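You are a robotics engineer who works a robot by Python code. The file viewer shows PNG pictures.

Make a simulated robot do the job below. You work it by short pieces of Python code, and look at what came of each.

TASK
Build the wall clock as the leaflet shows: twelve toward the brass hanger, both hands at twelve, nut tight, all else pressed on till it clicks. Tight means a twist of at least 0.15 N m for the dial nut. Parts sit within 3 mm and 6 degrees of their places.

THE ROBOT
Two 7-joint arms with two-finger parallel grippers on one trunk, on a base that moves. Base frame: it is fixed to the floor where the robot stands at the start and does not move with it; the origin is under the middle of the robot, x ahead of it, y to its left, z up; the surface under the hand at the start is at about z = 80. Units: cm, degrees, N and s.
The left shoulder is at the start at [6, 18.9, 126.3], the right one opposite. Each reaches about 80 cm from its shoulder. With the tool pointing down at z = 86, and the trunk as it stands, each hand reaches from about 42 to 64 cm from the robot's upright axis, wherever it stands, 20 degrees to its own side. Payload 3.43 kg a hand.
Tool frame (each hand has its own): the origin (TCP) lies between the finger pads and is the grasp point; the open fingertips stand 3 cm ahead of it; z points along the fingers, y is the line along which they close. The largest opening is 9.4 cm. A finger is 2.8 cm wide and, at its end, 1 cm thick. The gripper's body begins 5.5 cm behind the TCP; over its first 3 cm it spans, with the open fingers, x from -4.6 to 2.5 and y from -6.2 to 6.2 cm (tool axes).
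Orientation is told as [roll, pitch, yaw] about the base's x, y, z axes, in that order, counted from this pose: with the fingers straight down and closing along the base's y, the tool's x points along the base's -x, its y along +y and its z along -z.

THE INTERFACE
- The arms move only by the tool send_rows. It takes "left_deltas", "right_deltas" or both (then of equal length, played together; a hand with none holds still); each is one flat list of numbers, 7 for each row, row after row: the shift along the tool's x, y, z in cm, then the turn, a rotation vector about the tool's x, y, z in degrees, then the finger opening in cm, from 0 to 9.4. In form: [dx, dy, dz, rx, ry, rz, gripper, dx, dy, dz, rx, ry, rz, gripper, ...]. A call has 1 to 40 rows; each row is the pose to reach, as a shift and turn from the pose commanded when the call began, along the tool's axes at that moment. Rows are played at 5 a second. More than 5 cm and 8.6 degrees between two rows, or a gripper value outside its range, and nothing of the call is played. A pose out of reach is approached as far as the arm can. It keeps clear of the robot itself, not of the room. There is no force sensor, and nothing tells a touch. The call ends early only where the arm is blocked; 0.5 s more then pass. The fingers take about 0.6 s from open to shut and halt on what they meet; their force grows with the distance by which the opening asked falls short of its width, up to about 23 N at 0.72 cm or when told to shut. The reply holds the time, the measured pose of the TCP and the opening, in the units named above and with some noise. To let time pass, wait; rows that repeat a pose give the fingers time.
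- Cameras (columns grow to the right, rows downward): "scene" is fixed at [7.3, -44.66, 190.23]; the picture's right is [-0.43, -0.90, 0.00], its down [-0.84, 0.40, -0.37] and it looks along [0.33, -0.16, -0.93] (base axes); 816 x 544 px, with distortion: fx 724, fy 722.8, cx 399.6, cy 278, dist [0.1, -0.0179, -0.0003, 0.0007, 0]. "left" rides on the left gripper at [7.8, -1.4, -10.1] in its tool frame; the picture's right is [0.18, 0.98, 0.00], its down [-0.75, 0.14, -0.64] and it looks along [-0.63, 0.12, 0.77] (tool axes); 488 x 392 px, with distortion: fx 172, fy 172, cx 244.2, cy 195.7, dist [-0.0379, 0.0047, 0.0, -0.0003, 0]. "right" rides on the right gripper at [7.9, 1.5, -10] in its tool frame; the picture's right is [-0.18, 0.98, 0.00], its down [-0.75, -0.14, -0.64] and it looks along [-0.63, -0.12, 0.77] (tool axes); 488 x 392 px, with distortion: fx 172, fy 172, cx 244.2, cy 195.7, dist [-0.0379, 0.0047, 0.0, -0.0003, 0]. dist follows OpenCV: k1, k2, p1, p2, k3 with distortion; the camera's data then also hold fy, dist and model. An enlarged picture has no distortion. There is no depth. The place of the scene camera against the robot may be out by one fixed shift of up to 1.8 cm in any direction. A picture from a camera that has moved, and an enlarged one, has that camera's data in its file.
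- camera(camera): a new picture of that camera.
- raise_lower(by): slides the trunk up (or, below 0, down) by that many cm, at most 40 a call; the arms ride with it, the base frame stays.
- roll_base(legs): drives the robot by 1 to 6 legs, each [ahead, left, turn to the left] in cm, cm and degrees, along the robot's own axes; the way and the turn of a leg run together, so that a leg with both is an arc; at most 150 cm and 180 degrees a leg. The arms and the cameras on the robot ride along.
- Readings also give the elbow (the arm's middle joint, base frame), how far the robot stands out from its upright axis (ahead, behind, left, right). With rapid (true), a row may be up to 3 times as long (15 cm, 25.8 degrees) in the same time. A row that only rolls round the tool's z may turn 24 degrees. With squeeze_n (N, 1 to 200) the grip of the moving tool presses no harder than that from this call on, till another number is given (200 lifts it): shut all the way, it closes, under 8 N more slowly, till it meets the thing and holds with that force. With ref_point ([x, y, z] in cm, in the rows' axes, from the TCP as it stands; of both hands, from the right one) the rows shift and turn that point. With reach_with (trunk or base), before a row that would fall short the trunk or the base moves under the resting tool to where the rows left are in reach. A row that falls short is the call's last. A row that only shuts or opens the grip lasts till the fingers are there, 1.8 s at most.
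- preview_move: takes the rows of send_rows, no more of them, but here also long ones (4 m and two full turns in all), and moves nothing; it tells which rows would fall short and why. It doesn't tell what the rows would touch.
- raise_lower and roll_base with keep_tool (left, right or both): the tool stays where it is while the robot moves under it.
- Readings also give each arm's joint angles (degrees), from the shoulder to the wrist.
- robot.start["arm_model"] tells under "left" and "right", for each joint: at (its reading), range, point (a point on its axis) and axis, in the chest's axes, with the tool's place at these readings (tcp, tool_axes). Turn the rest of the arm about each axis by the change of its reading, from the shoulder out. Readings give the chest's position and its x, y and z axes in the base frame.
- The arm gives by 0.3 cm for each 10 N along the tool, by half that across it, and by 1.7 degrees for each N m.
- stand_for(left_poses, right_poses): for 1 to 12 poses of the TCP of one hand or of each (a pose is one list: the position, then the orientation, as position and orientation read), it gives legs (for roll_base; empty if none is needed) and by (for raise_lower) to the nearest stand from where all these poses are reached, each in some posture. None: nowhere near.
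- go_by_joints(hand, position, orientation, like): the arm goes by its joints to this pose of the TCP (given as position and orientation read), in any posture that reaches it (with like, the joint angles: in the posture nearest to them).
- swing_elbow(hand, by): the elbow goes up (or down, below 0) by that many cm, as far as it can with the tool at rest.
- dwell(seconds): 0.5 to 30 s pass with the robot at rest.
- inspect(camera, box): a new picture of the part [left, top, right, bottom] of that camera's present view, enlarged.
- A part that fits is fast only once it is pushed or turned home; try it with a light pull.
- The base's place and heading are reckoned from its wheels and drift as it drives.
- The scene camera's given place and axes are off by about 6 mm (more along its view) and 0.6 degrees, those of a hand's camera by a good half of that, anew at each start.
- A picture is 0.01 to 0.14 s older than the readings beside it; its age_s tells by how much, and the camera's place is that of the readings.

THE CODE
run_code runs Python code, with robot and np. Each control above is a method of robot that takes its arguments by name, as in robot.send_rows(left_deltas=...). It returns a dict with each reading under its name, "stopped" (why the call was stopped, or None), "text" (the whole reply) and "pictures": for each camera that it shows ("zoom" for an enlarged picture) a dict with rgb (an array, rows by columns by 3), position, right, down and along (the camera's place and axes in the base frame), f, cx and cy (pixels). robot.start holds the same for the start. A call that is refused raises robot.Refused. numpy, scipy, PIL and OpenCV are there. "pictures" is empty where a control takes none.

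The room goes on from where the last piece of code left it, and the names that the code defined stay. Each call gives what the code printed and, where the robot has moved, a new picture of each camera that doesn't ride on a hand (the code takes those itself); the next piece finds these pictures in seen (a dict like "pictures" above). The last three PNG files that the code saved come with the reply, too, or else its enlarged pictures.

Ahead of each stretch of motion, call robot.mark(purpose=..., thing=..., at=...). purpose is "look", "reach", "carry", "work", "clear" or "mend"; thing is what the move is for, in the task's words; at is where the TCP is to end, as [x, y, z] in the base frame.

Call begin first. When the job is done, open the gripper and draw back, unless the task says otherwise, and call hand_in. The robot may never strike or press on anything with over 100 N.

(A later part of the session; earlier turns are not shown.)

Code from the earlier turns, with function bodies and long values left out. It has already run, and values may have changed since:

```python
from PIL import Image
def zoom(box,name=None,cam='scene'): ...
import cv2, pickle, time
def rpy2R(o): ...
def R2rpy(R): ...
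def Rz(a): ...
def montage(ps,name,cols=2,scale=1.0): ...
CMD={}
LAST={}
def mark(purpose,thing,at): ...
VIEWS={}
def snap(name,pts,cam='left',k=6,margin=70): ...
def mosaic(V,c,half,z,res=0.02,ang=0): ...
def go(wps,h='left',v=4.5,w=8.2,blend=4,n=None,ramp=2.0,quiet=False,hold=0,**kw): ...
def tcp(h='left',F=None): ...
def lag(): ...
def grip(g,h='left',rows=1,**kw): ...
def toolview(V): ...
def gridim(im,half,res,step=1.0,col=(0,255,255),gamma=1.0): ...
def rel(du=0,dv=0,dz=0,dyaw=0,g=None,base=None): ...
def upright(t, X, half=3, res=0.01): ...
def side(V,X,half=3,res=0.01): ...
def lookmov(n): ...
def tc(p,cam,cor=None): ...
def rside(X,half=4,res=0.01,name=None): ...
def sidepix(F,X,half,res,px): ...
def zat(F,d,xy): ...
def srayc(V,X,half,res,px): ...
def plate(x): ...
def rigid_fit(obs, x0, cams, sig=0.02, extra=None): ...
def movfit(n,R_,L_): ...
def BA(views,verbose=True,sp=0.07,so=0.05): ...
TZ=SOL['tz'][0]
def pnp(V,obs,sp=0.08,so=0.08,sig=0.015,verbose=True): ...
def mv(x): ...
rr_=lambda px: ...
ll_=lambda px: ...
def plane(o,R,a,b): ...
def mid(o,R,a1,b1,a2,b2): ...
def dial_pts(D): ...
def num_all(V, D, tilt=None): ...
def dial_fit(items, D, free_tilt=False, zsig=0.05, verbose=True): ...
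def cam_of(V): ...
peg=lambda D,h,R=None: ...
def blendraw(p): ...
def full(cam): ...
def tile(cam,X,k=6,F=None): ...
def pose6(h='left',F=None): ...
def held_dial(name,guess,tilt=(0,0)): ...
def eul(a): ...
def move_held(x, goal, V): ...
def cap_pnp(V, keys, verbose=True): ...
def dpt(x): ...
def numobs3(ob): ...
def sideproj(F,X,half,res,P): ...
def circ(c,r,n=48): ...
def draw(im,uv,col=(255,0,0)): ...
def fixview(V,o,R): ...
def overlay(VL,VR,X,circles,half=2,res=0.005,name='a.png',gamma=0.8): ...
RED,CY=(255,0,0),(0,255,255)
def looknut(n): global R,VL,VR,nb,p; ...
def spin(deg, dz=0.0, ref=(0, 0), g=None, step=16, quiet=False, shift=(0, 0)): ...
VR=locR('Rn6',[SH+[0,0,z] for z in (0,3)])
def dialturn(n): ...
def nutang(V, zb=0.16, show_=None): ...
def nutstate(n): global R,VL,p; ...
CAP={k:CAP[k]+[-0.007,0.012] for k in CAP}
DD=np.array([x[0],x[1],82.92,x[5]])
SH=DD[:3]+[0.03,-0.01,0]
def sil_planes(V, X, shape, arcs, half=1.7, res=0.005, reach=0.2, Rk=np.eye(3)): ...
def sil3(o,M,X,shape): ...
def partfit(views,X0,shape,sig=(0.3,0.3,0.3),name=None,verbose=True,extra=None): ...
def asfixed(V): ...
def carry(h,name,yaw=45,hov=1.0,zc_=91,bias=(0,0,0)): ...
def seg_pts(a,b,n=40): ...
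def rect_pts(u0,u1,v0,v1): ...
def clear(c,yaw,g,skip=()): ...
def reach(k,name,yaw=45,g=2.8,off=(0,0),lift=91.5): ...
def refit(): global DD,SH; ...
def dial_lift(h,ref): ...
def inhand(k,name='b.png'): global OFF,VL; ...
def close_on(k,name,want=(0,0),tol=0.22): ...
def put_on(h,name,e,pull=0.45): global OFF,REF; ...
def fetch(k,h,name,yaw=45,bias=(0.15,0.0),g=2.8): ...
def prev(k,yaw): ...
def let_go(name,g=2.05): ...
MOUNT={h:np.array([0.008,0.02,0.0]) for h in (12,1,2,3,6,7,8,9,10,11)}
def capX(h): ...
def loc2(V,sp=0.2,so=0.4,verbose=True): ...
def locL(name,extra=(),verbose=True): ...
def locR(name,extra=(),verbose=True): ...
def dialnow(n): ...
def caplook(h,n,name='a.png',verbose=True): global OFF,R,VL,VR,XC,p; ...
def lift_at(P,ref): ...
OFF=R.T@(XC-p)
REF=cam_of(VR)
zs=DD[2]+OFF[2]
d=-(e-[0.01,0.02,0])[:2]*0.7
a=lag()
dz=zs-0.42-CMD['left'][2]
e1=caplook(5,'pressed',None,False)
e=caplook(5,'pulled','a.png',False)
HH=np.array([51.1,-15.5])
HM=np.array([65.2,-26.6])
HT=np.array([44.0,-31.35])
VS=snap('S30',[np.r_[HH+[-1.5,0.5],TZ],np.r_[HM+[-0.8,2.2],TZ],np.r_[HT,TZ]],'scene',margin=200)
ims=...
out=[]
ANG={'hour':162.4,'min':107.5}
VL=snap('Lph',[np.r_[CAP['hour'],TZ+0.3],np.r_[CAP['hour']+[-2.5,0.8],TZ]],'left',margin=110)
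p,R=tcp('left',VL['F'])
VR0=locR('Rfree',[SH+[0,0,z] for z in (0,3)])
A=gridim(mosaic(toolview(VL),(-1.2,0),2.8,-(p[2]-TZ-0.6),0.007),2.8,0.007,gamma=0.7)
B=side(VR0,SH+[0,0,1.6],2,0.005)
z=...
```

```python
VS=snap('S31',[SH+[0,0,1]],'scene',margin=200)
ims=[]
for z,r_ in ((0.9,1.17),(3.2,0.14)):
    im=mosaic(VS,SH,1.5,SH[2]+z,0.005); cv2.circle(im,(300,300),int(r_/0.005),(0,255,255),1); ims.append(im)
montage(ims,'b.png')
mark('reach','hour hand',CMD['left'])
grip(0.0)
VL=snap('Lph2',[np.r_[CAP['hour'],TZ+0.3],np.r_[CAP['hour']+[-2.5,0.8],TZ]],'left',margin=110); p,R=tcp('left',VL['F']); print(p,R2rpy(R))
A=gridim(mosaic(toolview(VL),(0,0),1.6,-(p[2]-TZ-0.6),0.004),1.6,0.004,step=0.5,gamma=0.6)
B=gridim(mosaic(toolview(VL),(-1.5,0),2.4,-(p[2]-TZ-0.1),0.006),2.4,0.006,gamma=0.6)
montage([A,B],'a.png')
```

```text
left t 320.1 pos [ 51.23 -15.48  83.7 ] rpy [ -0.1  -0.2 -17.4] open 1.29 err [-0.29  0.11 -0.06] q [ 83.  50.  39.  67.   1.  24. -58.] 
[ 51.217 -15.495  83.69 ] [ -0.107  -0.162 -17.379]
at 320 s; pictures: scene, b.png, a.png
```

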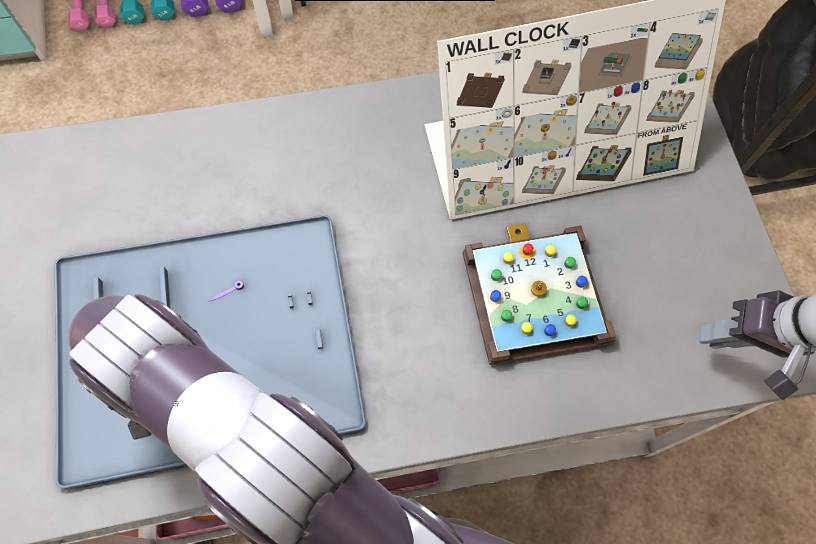

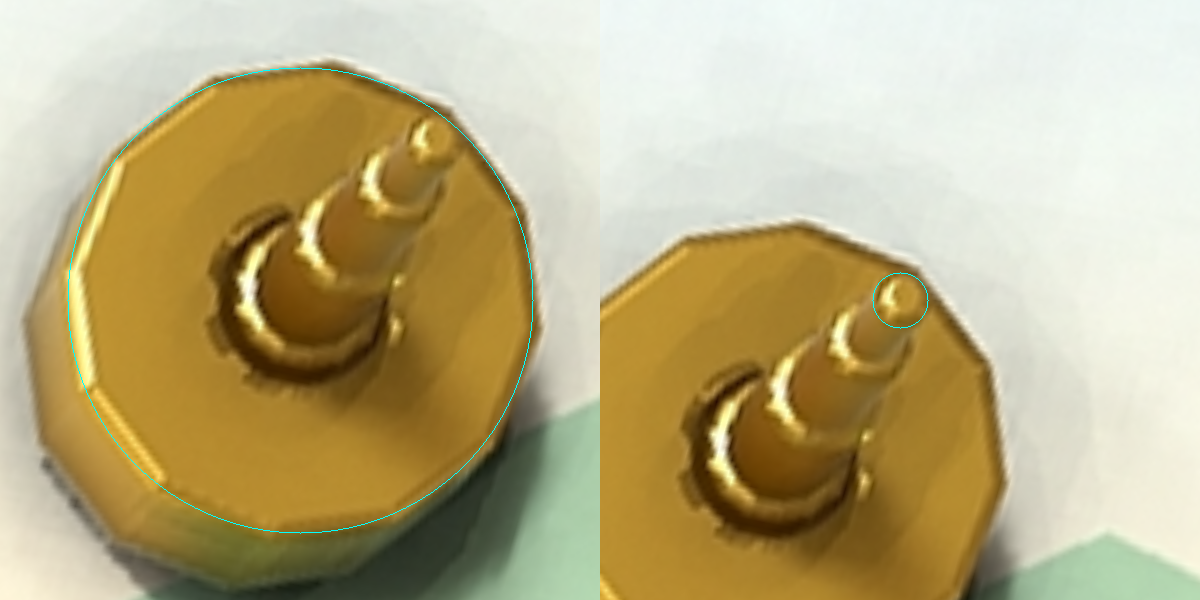

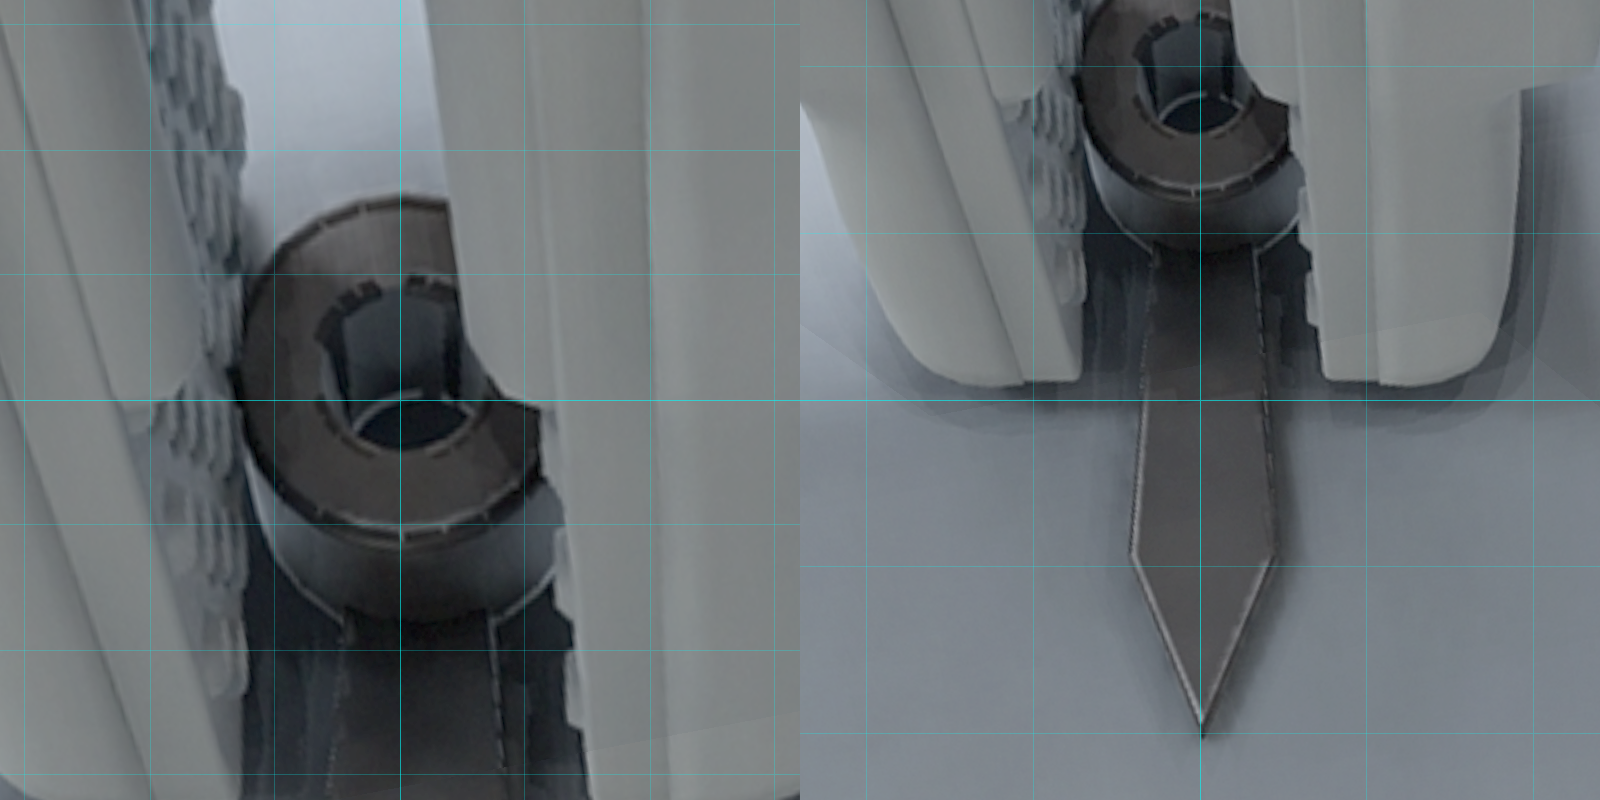

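```python
OFF=np.array([-0.065,-0.03,3.47]); SH=SH+[0.005,-0.01,0]
def carry_hub(name,yaw,hov=3.7,bias=(0.08,0.05,0),w=8.2):
    T=SH+[0,0,hov]-rpy2R([0,0,yaw])@OFF+bias; c=CMD['left']
    mark('carry',name,T)
    go([np.r_[c[:2],90,0,0,c[5]+0.04*(yaw-c[5]),0],np.r_[T[:2],93,0,0,yaw,0],np.r_[T,0,0,yaw,0]],blend=[4,2.0],hold=1,w=w)
carry_hub('hour hand',DD[3]-179.6)
def hublook(n,hh=0.7,rh=0.34,L=3.6,name='a.png'):
    global VL,VR,p,R,XC
    VL,p,R=locL('Lh'+n,[SH+[0,0,3]]+[SH+[a,0,2] for a in (1.5,3,L)],False); VR=locR('Rh'+n,[SH+[a,0,z] for a in (0,L) for z in (1,3)],False)
    XC=p+R@OFF; print(n,'hub bottom - shaft',(XC-SH).round(3),'tool-cmd',(p-CMD['left'][:3]).round(2),'rpy',R2rpy(R).round(2),'open',LAST['left_opening'])
    C=XC+[0,0,hh/2]; A=(255*(side(VL,C,1.6,0.004)/255.)**0.65).astype(np.uint8)
    C2=SH+[1.8,0,2]; B=side(VR,C2,3.2,0.008)
    for V,im,c_,hf,rs in ((VL,A,C,1.6,0.004),(VR,B,C2,3.2,0.008)):
        for r_,z in ((0.7,hh),(rh,hh),(0.7,0)): draw(im,sideproj(V['F'],c_,hf,rs,circ(XC+[0,0,z],r_)),RED)
        for r_,z in ((0.14,3.2),(0.22,2.6),(0.3,1.8)): draw(im,sideproj(V['F'],c_,hf,rs,circ(SH+[0,0,z],r_)),CY)
        draw(im,sideproj(V['F'],c_,hf,rs,circ(XC+R@[L,0,-0.05],0.05)),RED)
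    montage([A,B],name); return XC-SH
e=hublook('0')
```

```text
left t 325.1 pos [ 54.23 -72.45  89.99] rpy [   0.2    0.5 -180.9] open 1.29 err [-0.15 -0.05 -0.1 ] q [   3.   46.   33.   67.   -0.   33. -141.] 
0 hub bottom - shaft [-0.127 -0.024  3.538] tool-cmd [-0.24 -0.06 -0.16] rpy [  0.25   0.58 179.06] open 1.29
at 325 s; pictures: scene, a.png
```

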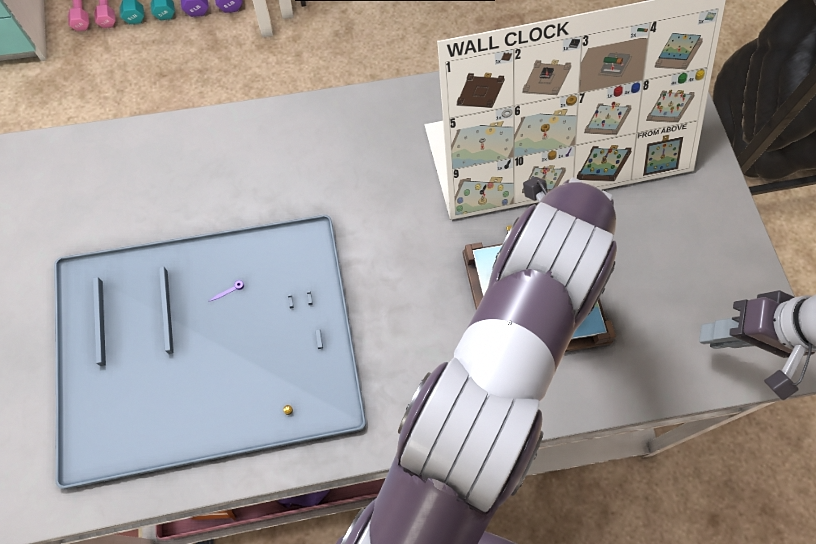

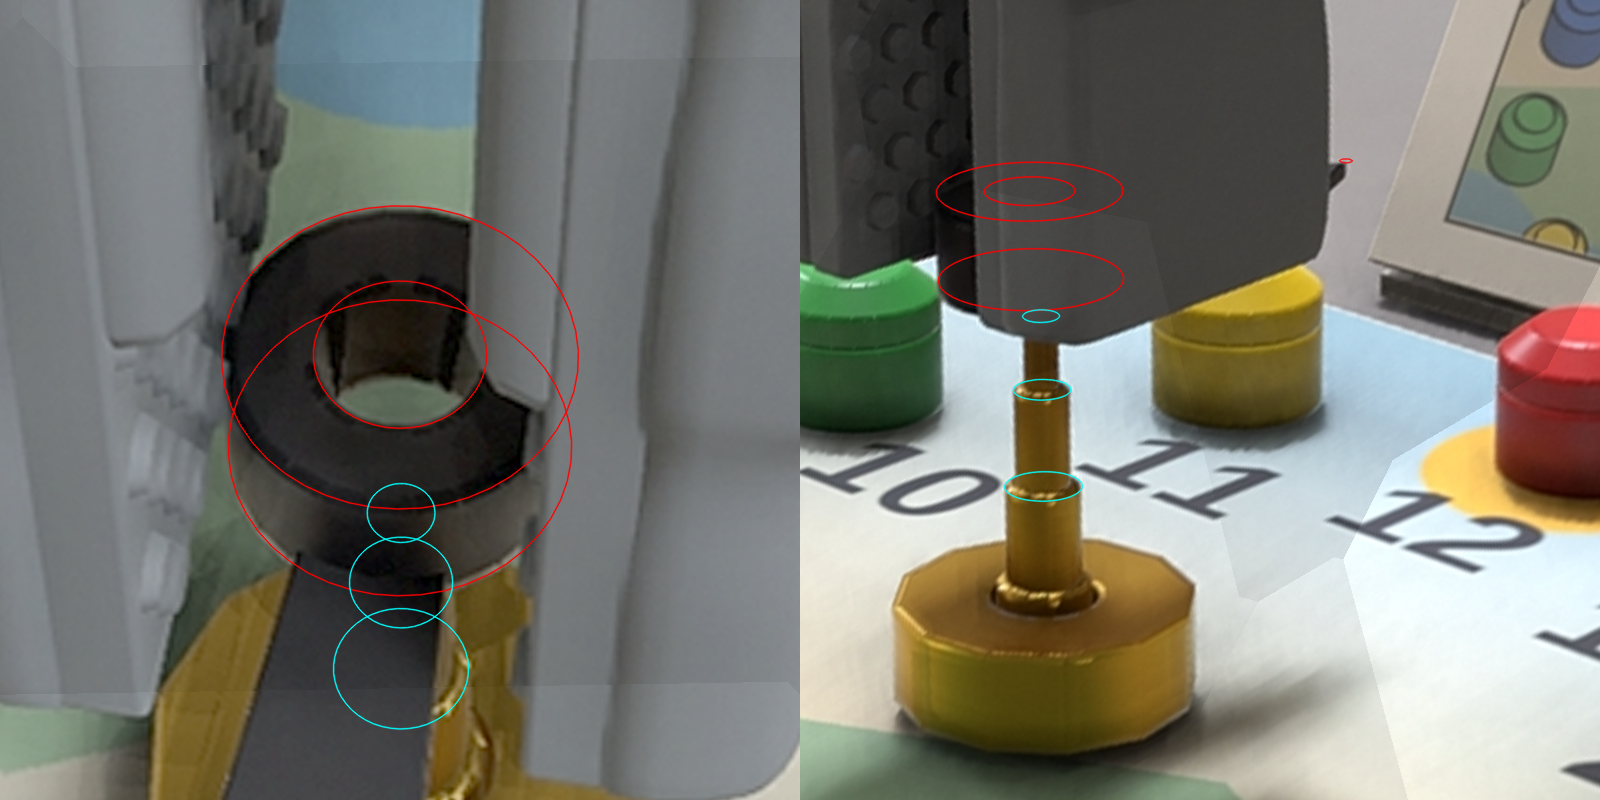

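```python
OFF=np.array([-0.10,-0.03,3.55]); e=p+R@OFF-SH; print(e)
mark('carry','hour hand',rel(-e[0],-e[1],2.05-e[2]))
go([rel(-e[0],-e[1],-0.08),rel(-e[0],-e[1],2.05-e[2])],n=6,blend=0.05)
e=hublook('1')
```

```text
[-0.161 -0.024  3.458]
left t 326.7 pos [ 54.37 -72.36  88.63] rpy [   0.2    0.5 -180.8] open 1.29 err [-0.17  0.02 -0.05] q [   3.   48.   33.   66.   -0.   32. -141.] 
1 hub bottom - shaft [0.067 0.011 2.072] tool-cmd [-0.17 -0.04 -0.14] rpy [  0.3    0.58 179.18] open 1.29
at 327 s; pictures: scene, a.png
```

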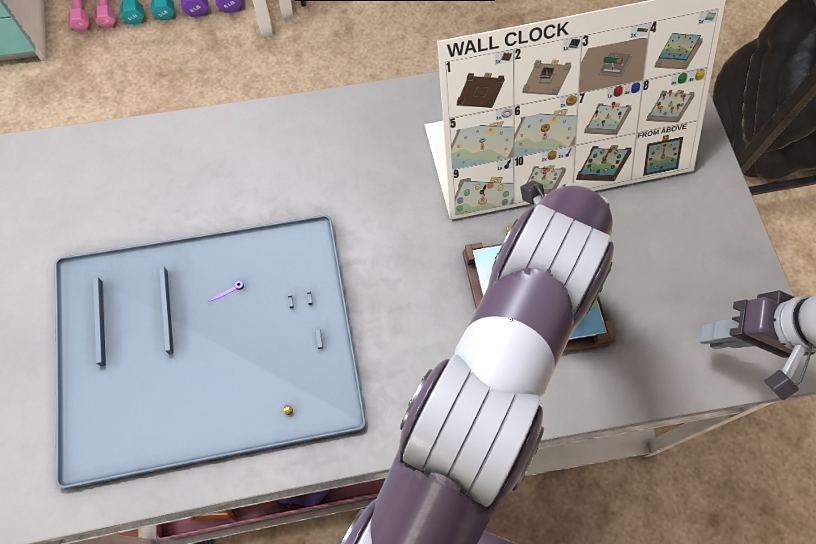

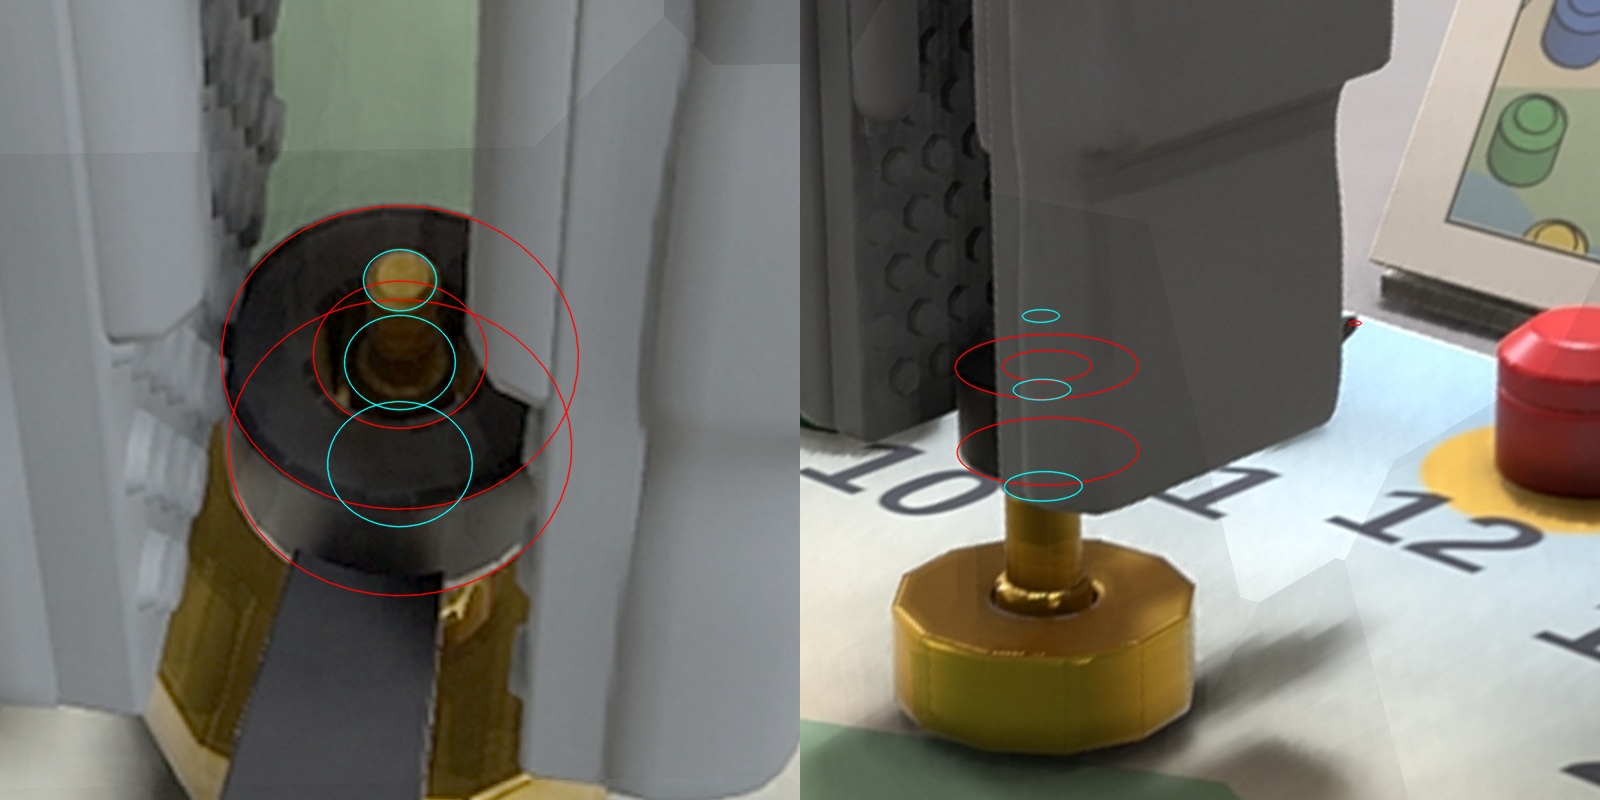

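```python
OFF=np.array([-0.12,-0.03,3.55]); e=p+R@OFF-SH
mark('carry','hour hand',rel(-e[0],-e[1],1.3-e[2]))
go([rel(-e[0],-e[1],-0.08),rel(-e[0],-e[1],1.3-e[2])],n=4,blend=0.05)
e=hublook('2')
```

```text
left t 327.8 pos [ 54.35 -72.38  87.9 ] rpy [   0.2    0.5 -180.8] open 1.29 err [-0.14  0.01 -0.01] q [   3.   49.   34.   65.   -0.   32. -141.] 
2 hub bottom - shaft [-0.062  0.024  1.33 ] tool-cmd [-0.23 -0.03 -0.11] rpy [  0.23   0.53 179.18] open 1.29
at 328 s; pictures: scene, a.png
```

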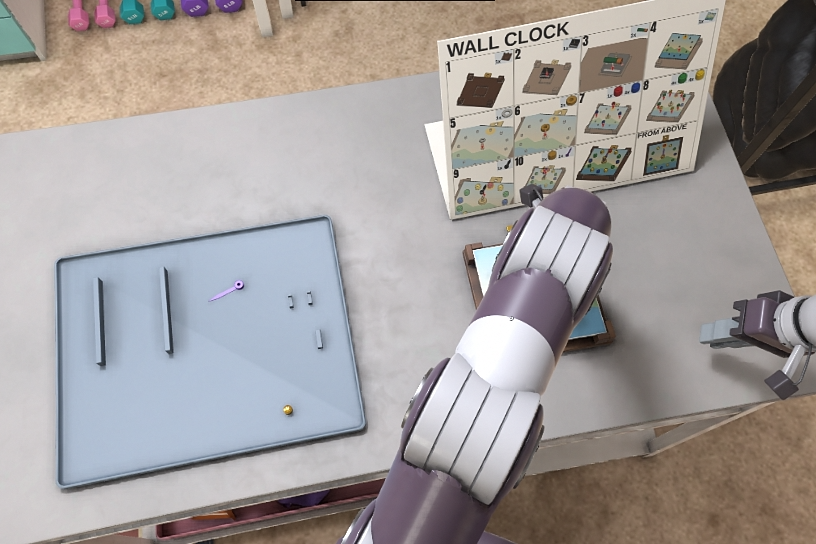

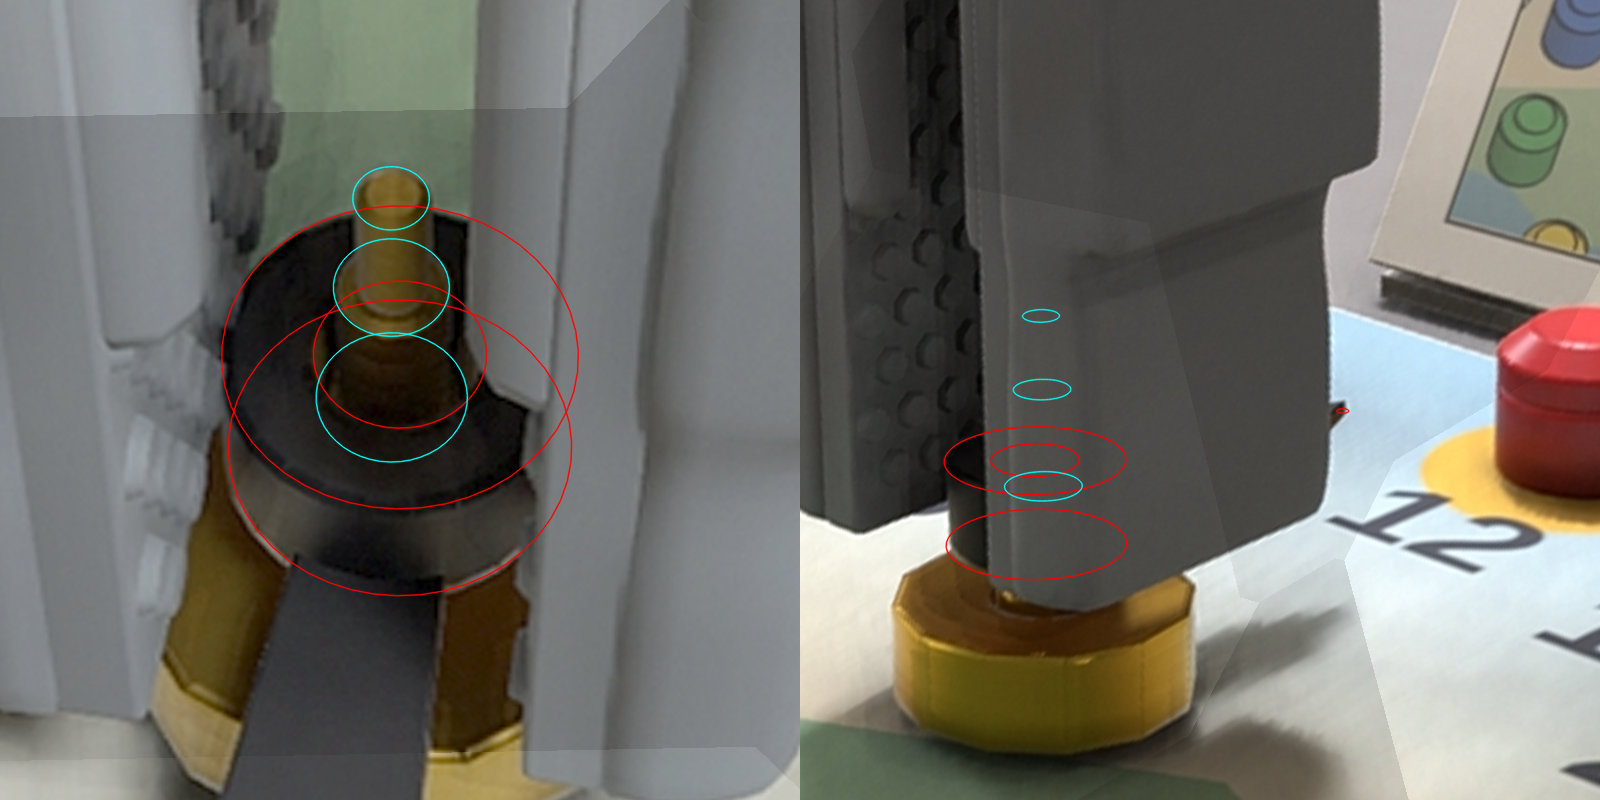

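```python
REF=cam_of(VR)
mark('work','hour hand',rel(0.03,-0.015,-0.85))
go([rel(0.03,-0.015,-0.85)],n=4)
e=hublook('3'); print('dial',lift_at(SH,REF))
```

```text
left t 328.7 pos [ 54.43 -72.49  87.59] rpy [   0.1    0.5 -180.8] open 1.29 err [-0.09 -0.09  0.53] q [   3.   50.   33.   64.   -0.   32. -141.] 
3 hub bottom - shaft [-0.021  0.018  1.06 ] tool-cmd [-0.23 -0.02  0.47] rpy [  0.18   0.59 179.06] open 1.29
dial [ 0.064 -0.073 -0.051]
at 329 s; pictures: scene, a.png
```

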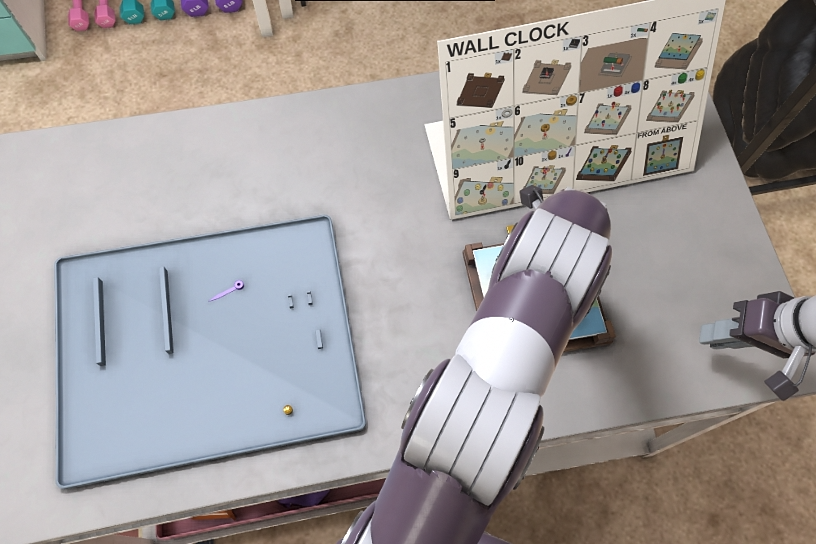

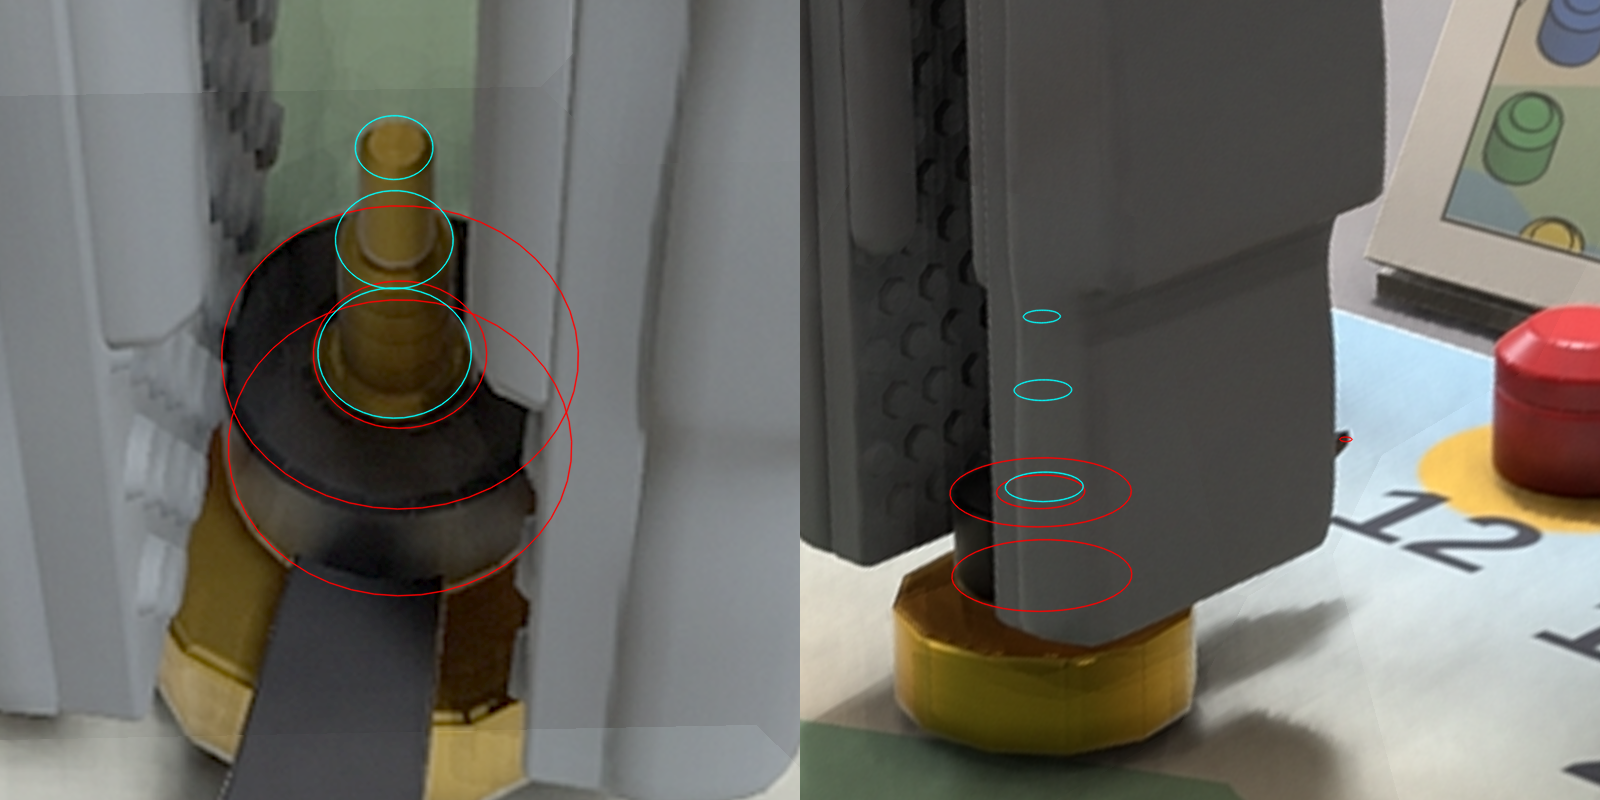

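```python
zs=p[2]
mark('work','hour hand',rel(0,0,zs+0.38-CMD['left'][2]))
go([rel(0,0,zs+0.38-CMD['left'][2])],n=3)
e=hublook('4'); print('dial',lift_at(SH,REF))
```

```text
left t 329.8 pos [ 54.34 -72.43  87.86] rpy [   0.1    0.2 -180.7] open 1.29 err [-0.18 -0.03 -0.05] q [   3.   49.   33.   65.   -0.   32. -141.] 
4 hub bottom - shaft [-0.022  0.021  1.065] tool-cmd [-0.21 -0.02 -0.37] rpy [  0.1    0.33 179.08] open 1.29
dial [ 0.056 -0.053  0.176]
at 330 s; pictures: scene, a.png
```

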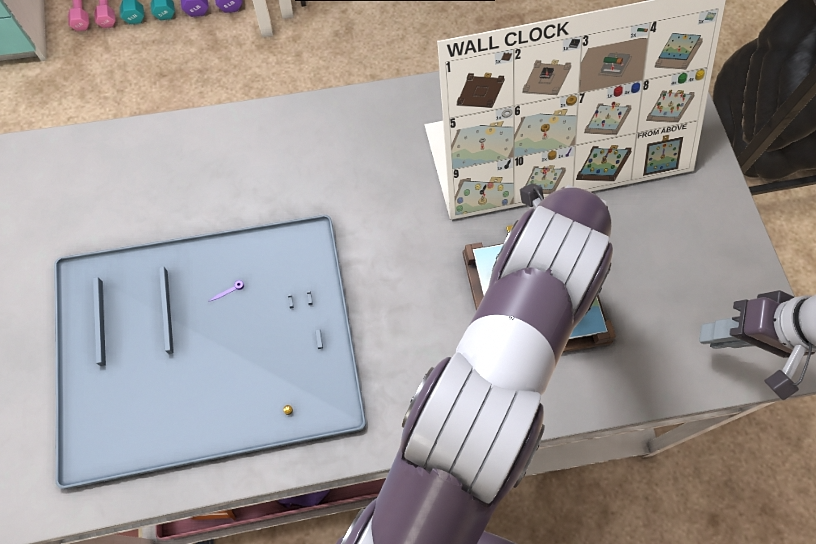

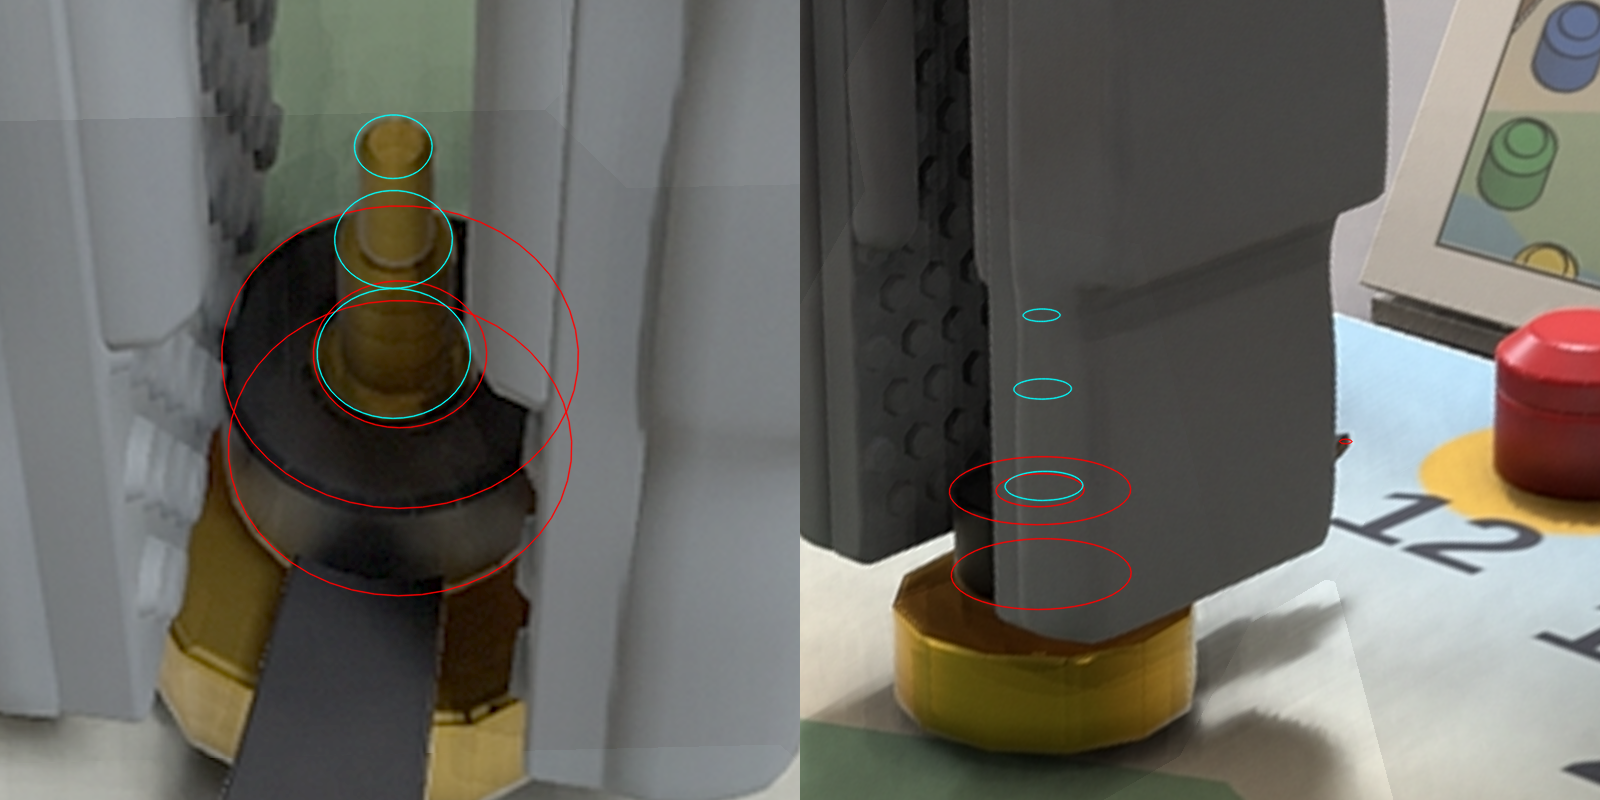

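```python
mark('clear','hour hand',rel(0,0,-0.22))
go([rel(0,0,-0.22)],n=1,quiet=True); grip(2.6,quiet=True)
reach('min','minute hand',ANG['min']-180,2.8,off=(0.14,0.0),lift=93)
VS=refit()
VL=snap('Lpm',[np.r_[CAP['min'],TZ+0.3]]+[np.r_[CAP['min']+a*np.array([-0.3,0.954]),TZ] for a in (2.5,5)],'left',margin=110); p,R=tcp('left',VL['F']); print(p,R2rpy(R))
VR0=locR('Rfree',[SH+[0,0,z] for z in (0,3)]+[SH+[3,0,1]])
A=gridim(mosaic(toolview(VL),(-2.2,0),3.6,-(p[2]-TZ-0.7),0.009),3.6,0.009,gamma=0.7)
B=side(VR0,SH+[1,0,1.6],2.4,0.006)
for r_,z in ((0.14,3.2),(0.22,2.6),(0.3,1.8),(0.69,1.06),(0.69,1.76)): draw(B,sideproj(VR0['F'],SH+[1,0,1.6],2.4,0.006,circ(SH+[0,0,z],r_)),CY)
montage([A,B],'a.png')
VS=snap('S32',[SH+[1.5,0,1]],'scene',margin=200)
im=mosaic(VS,SH+[2,0,0],4,SH[2]+1.15,0.01,DD[3]); Image.fromarray(gridim(im,4,0.01)).save('b.png')
```

```text
left t 335.4 pos [ 65.03 -26.49  83.88] rpy [  0.1   0.  -72.3] open 2.69 err [-0.38  0.13  0.12] q [ 62.  63.  27.  53.   0.  36. -92.] 
dial moved [ 0.06 -0.04  0.    0.05] 10
[ 65.015 -26.476  83.894] [  0.118  -0.005 -72.311]
 loc2 right shift [ 0.02  0.02 -0.06] turn [-0.1  -0.06  0.11] numerals 5 inliers {12: 31, 1: 13, 2: 24, 3: 28, 6: 32, 7: 24, 8: 26, 9: 27, 10: 29, 11: 27, 4: 36, 5: 34}
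at 335 s; pictures: scene, a.png, b.png
```

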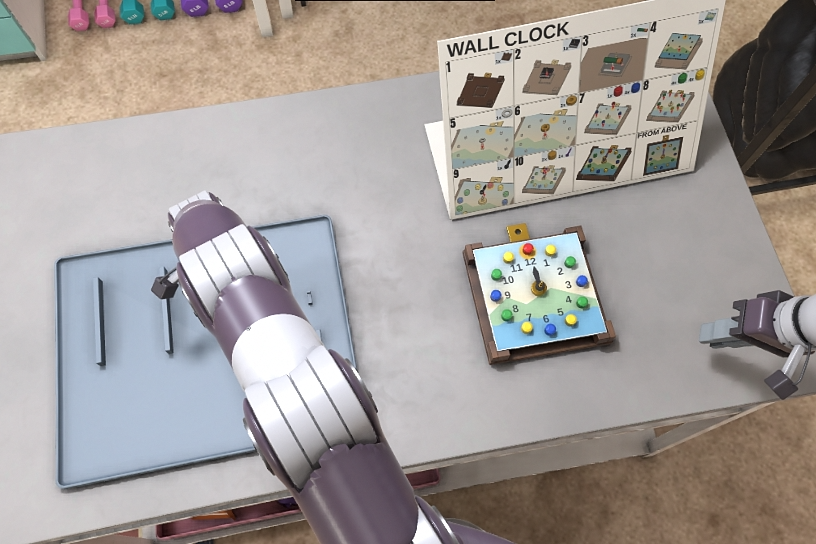

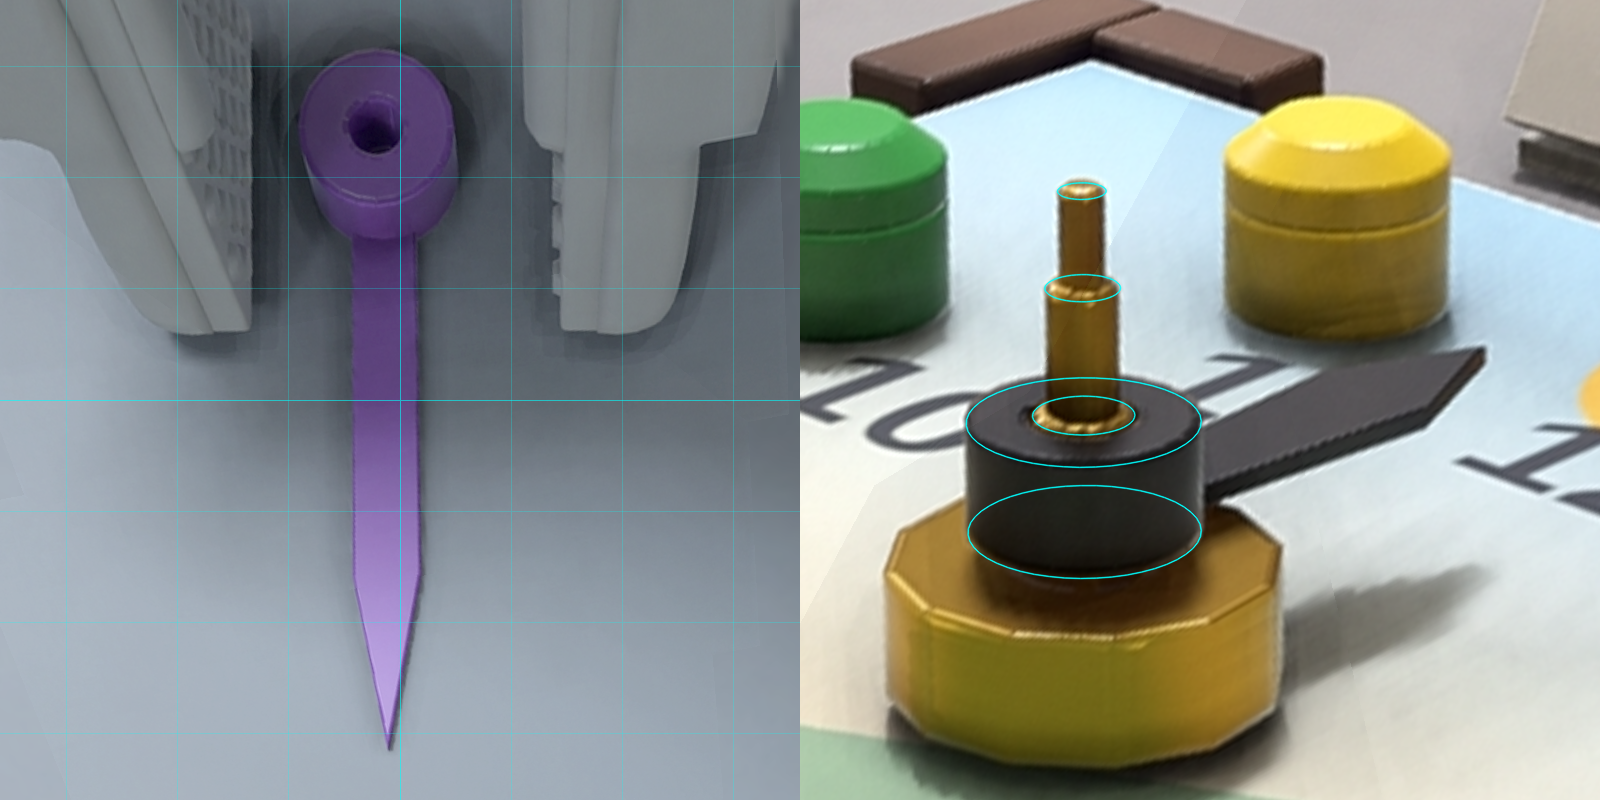

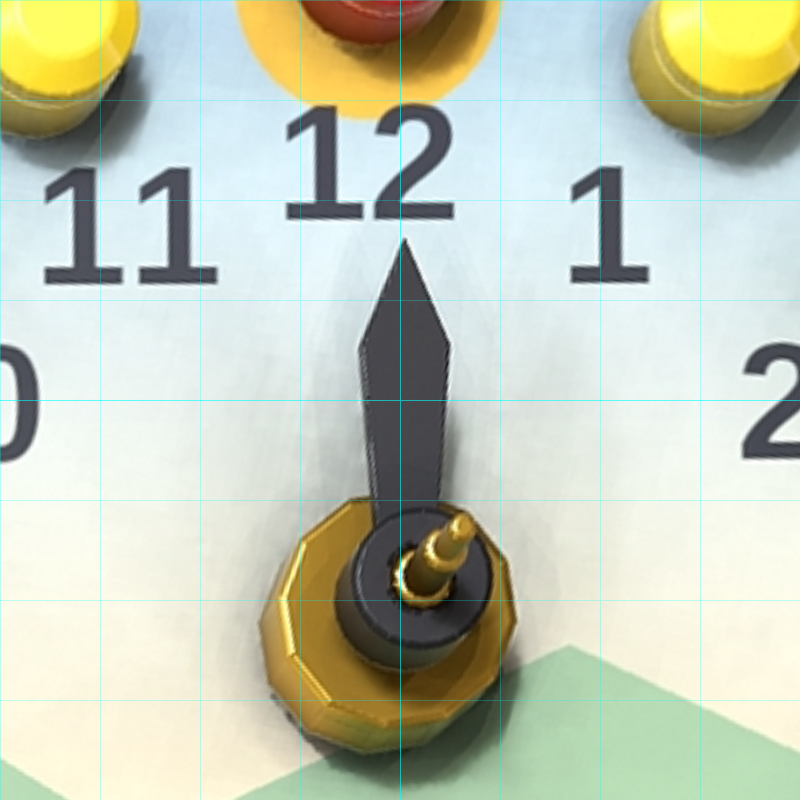

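```python
d=Rz(CMD['left'][5])@np.array([0.17,0.19,0])
mark('reach','minute hand',rel(d[0],d[1],-0.08))
go([rel(d[0],d[1],-0.08,0,2.0)],n=1,quiet=True)
grip(0.0)
VL=snap('Lpm2',[np.r_[CAP['min'],TZ+0.3]]+[np.r_[CAP['min']+a*np.array([-0.3,0.954]),TZ] for a in (2.5,5)],'left',margin=110); p,R=tcp('left',VL['F']); print(p,R2rpy(R))
A=gridim(mosaic(toolview(VL),(0,0),1.6,-(p[2]-TZ-0.7),0.004),1.6,0.004,step=0.5,gamma=0.6)
B=gridim(mosaic(toolview(VL),(-2.5,0),3.2,-(p[2]-TZ-0.1),0.008),3.2,0.008,gamma=0.6)
montage([A,B],'a.png')
```

```text
left t 337.0 pos [ 65.39 -26.66  83.67] rpy [  0.2   0.  -72.3] open 1.31 err [-0.25  0.06 -0.01] q [ 62.  63.  27.  53.   0.  36. -92.] 
[ 65.376 -26.67   83.689] [  0.237  -0.058 -72.302]
at 337 s; pictures: scene, a.png
```

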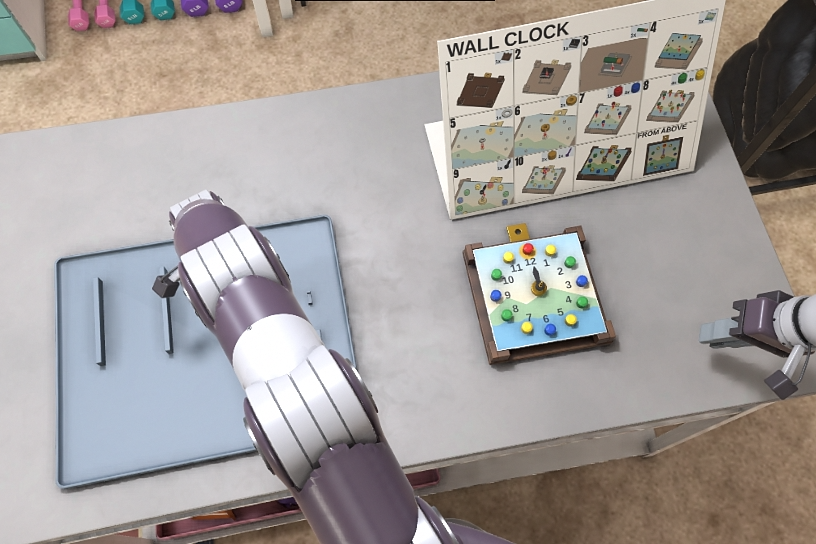

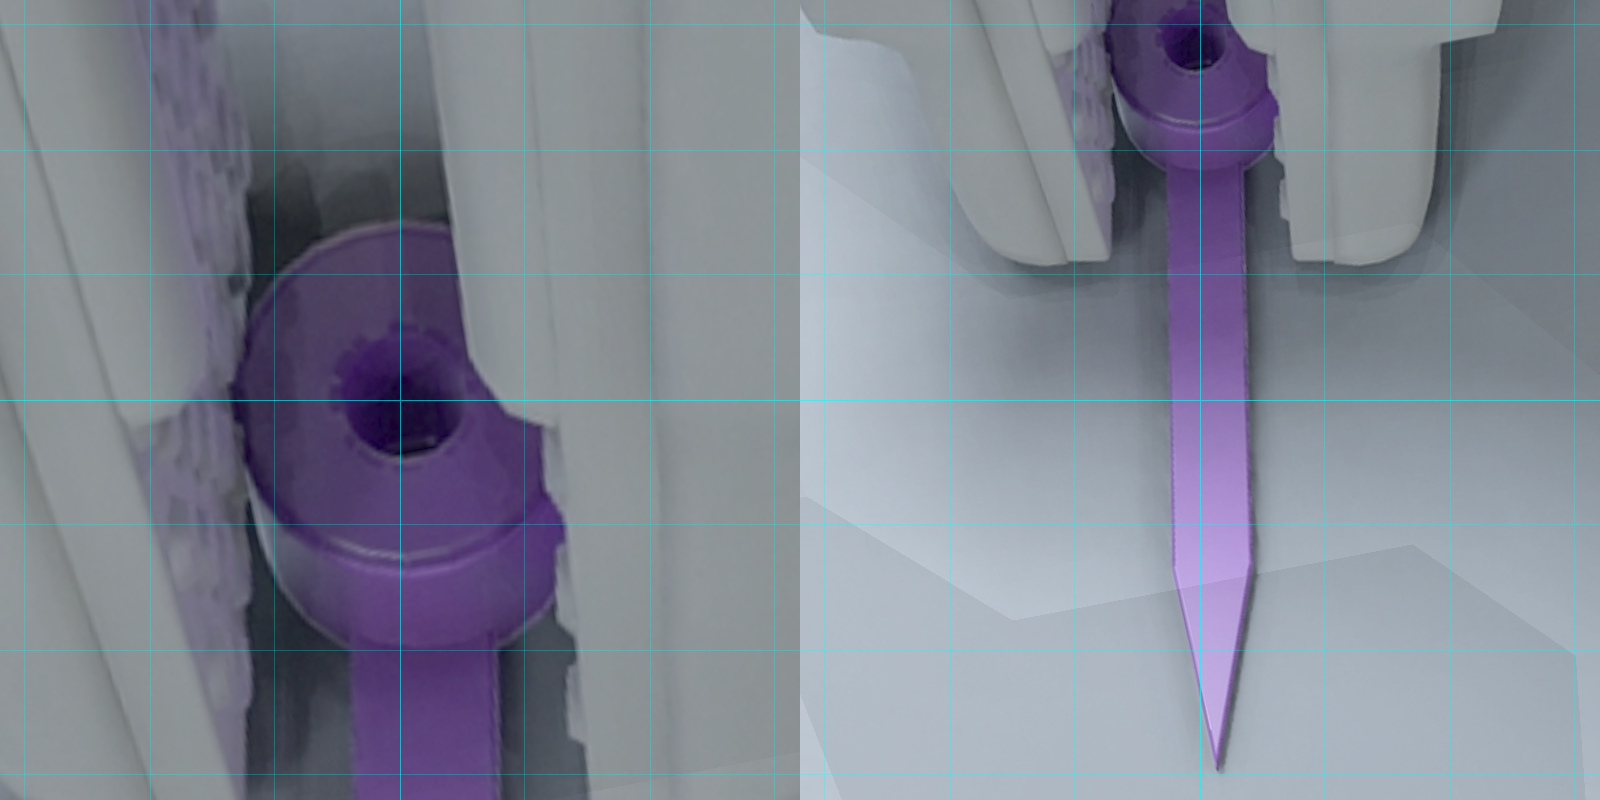

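```python
OFF=np.array([-0.045,-0.015,3.51])
carry_hub('minute hand',DD[3]-181.4-0.15,bias=(0.17,0.05,0))
e=hublook('5',rh=0.26,L=5.45)
```

```text
left t 341.1 pos [ 54.22 -72.51  90.27] rpy [   0.     0.4 -182.6] open 1.31 err [-0.28 -0.08  0.14] q [   3.   46.   32.   68.   -0.   34. -142.] 
5 hub bottom - shaft [-0.099  0.033  3.619] tool-cmd [-0.3  -0.01 -0.08] rpy [  0.09   0.46 177.32] open 1.31
at 341 s; pictures: scene, a.png
```

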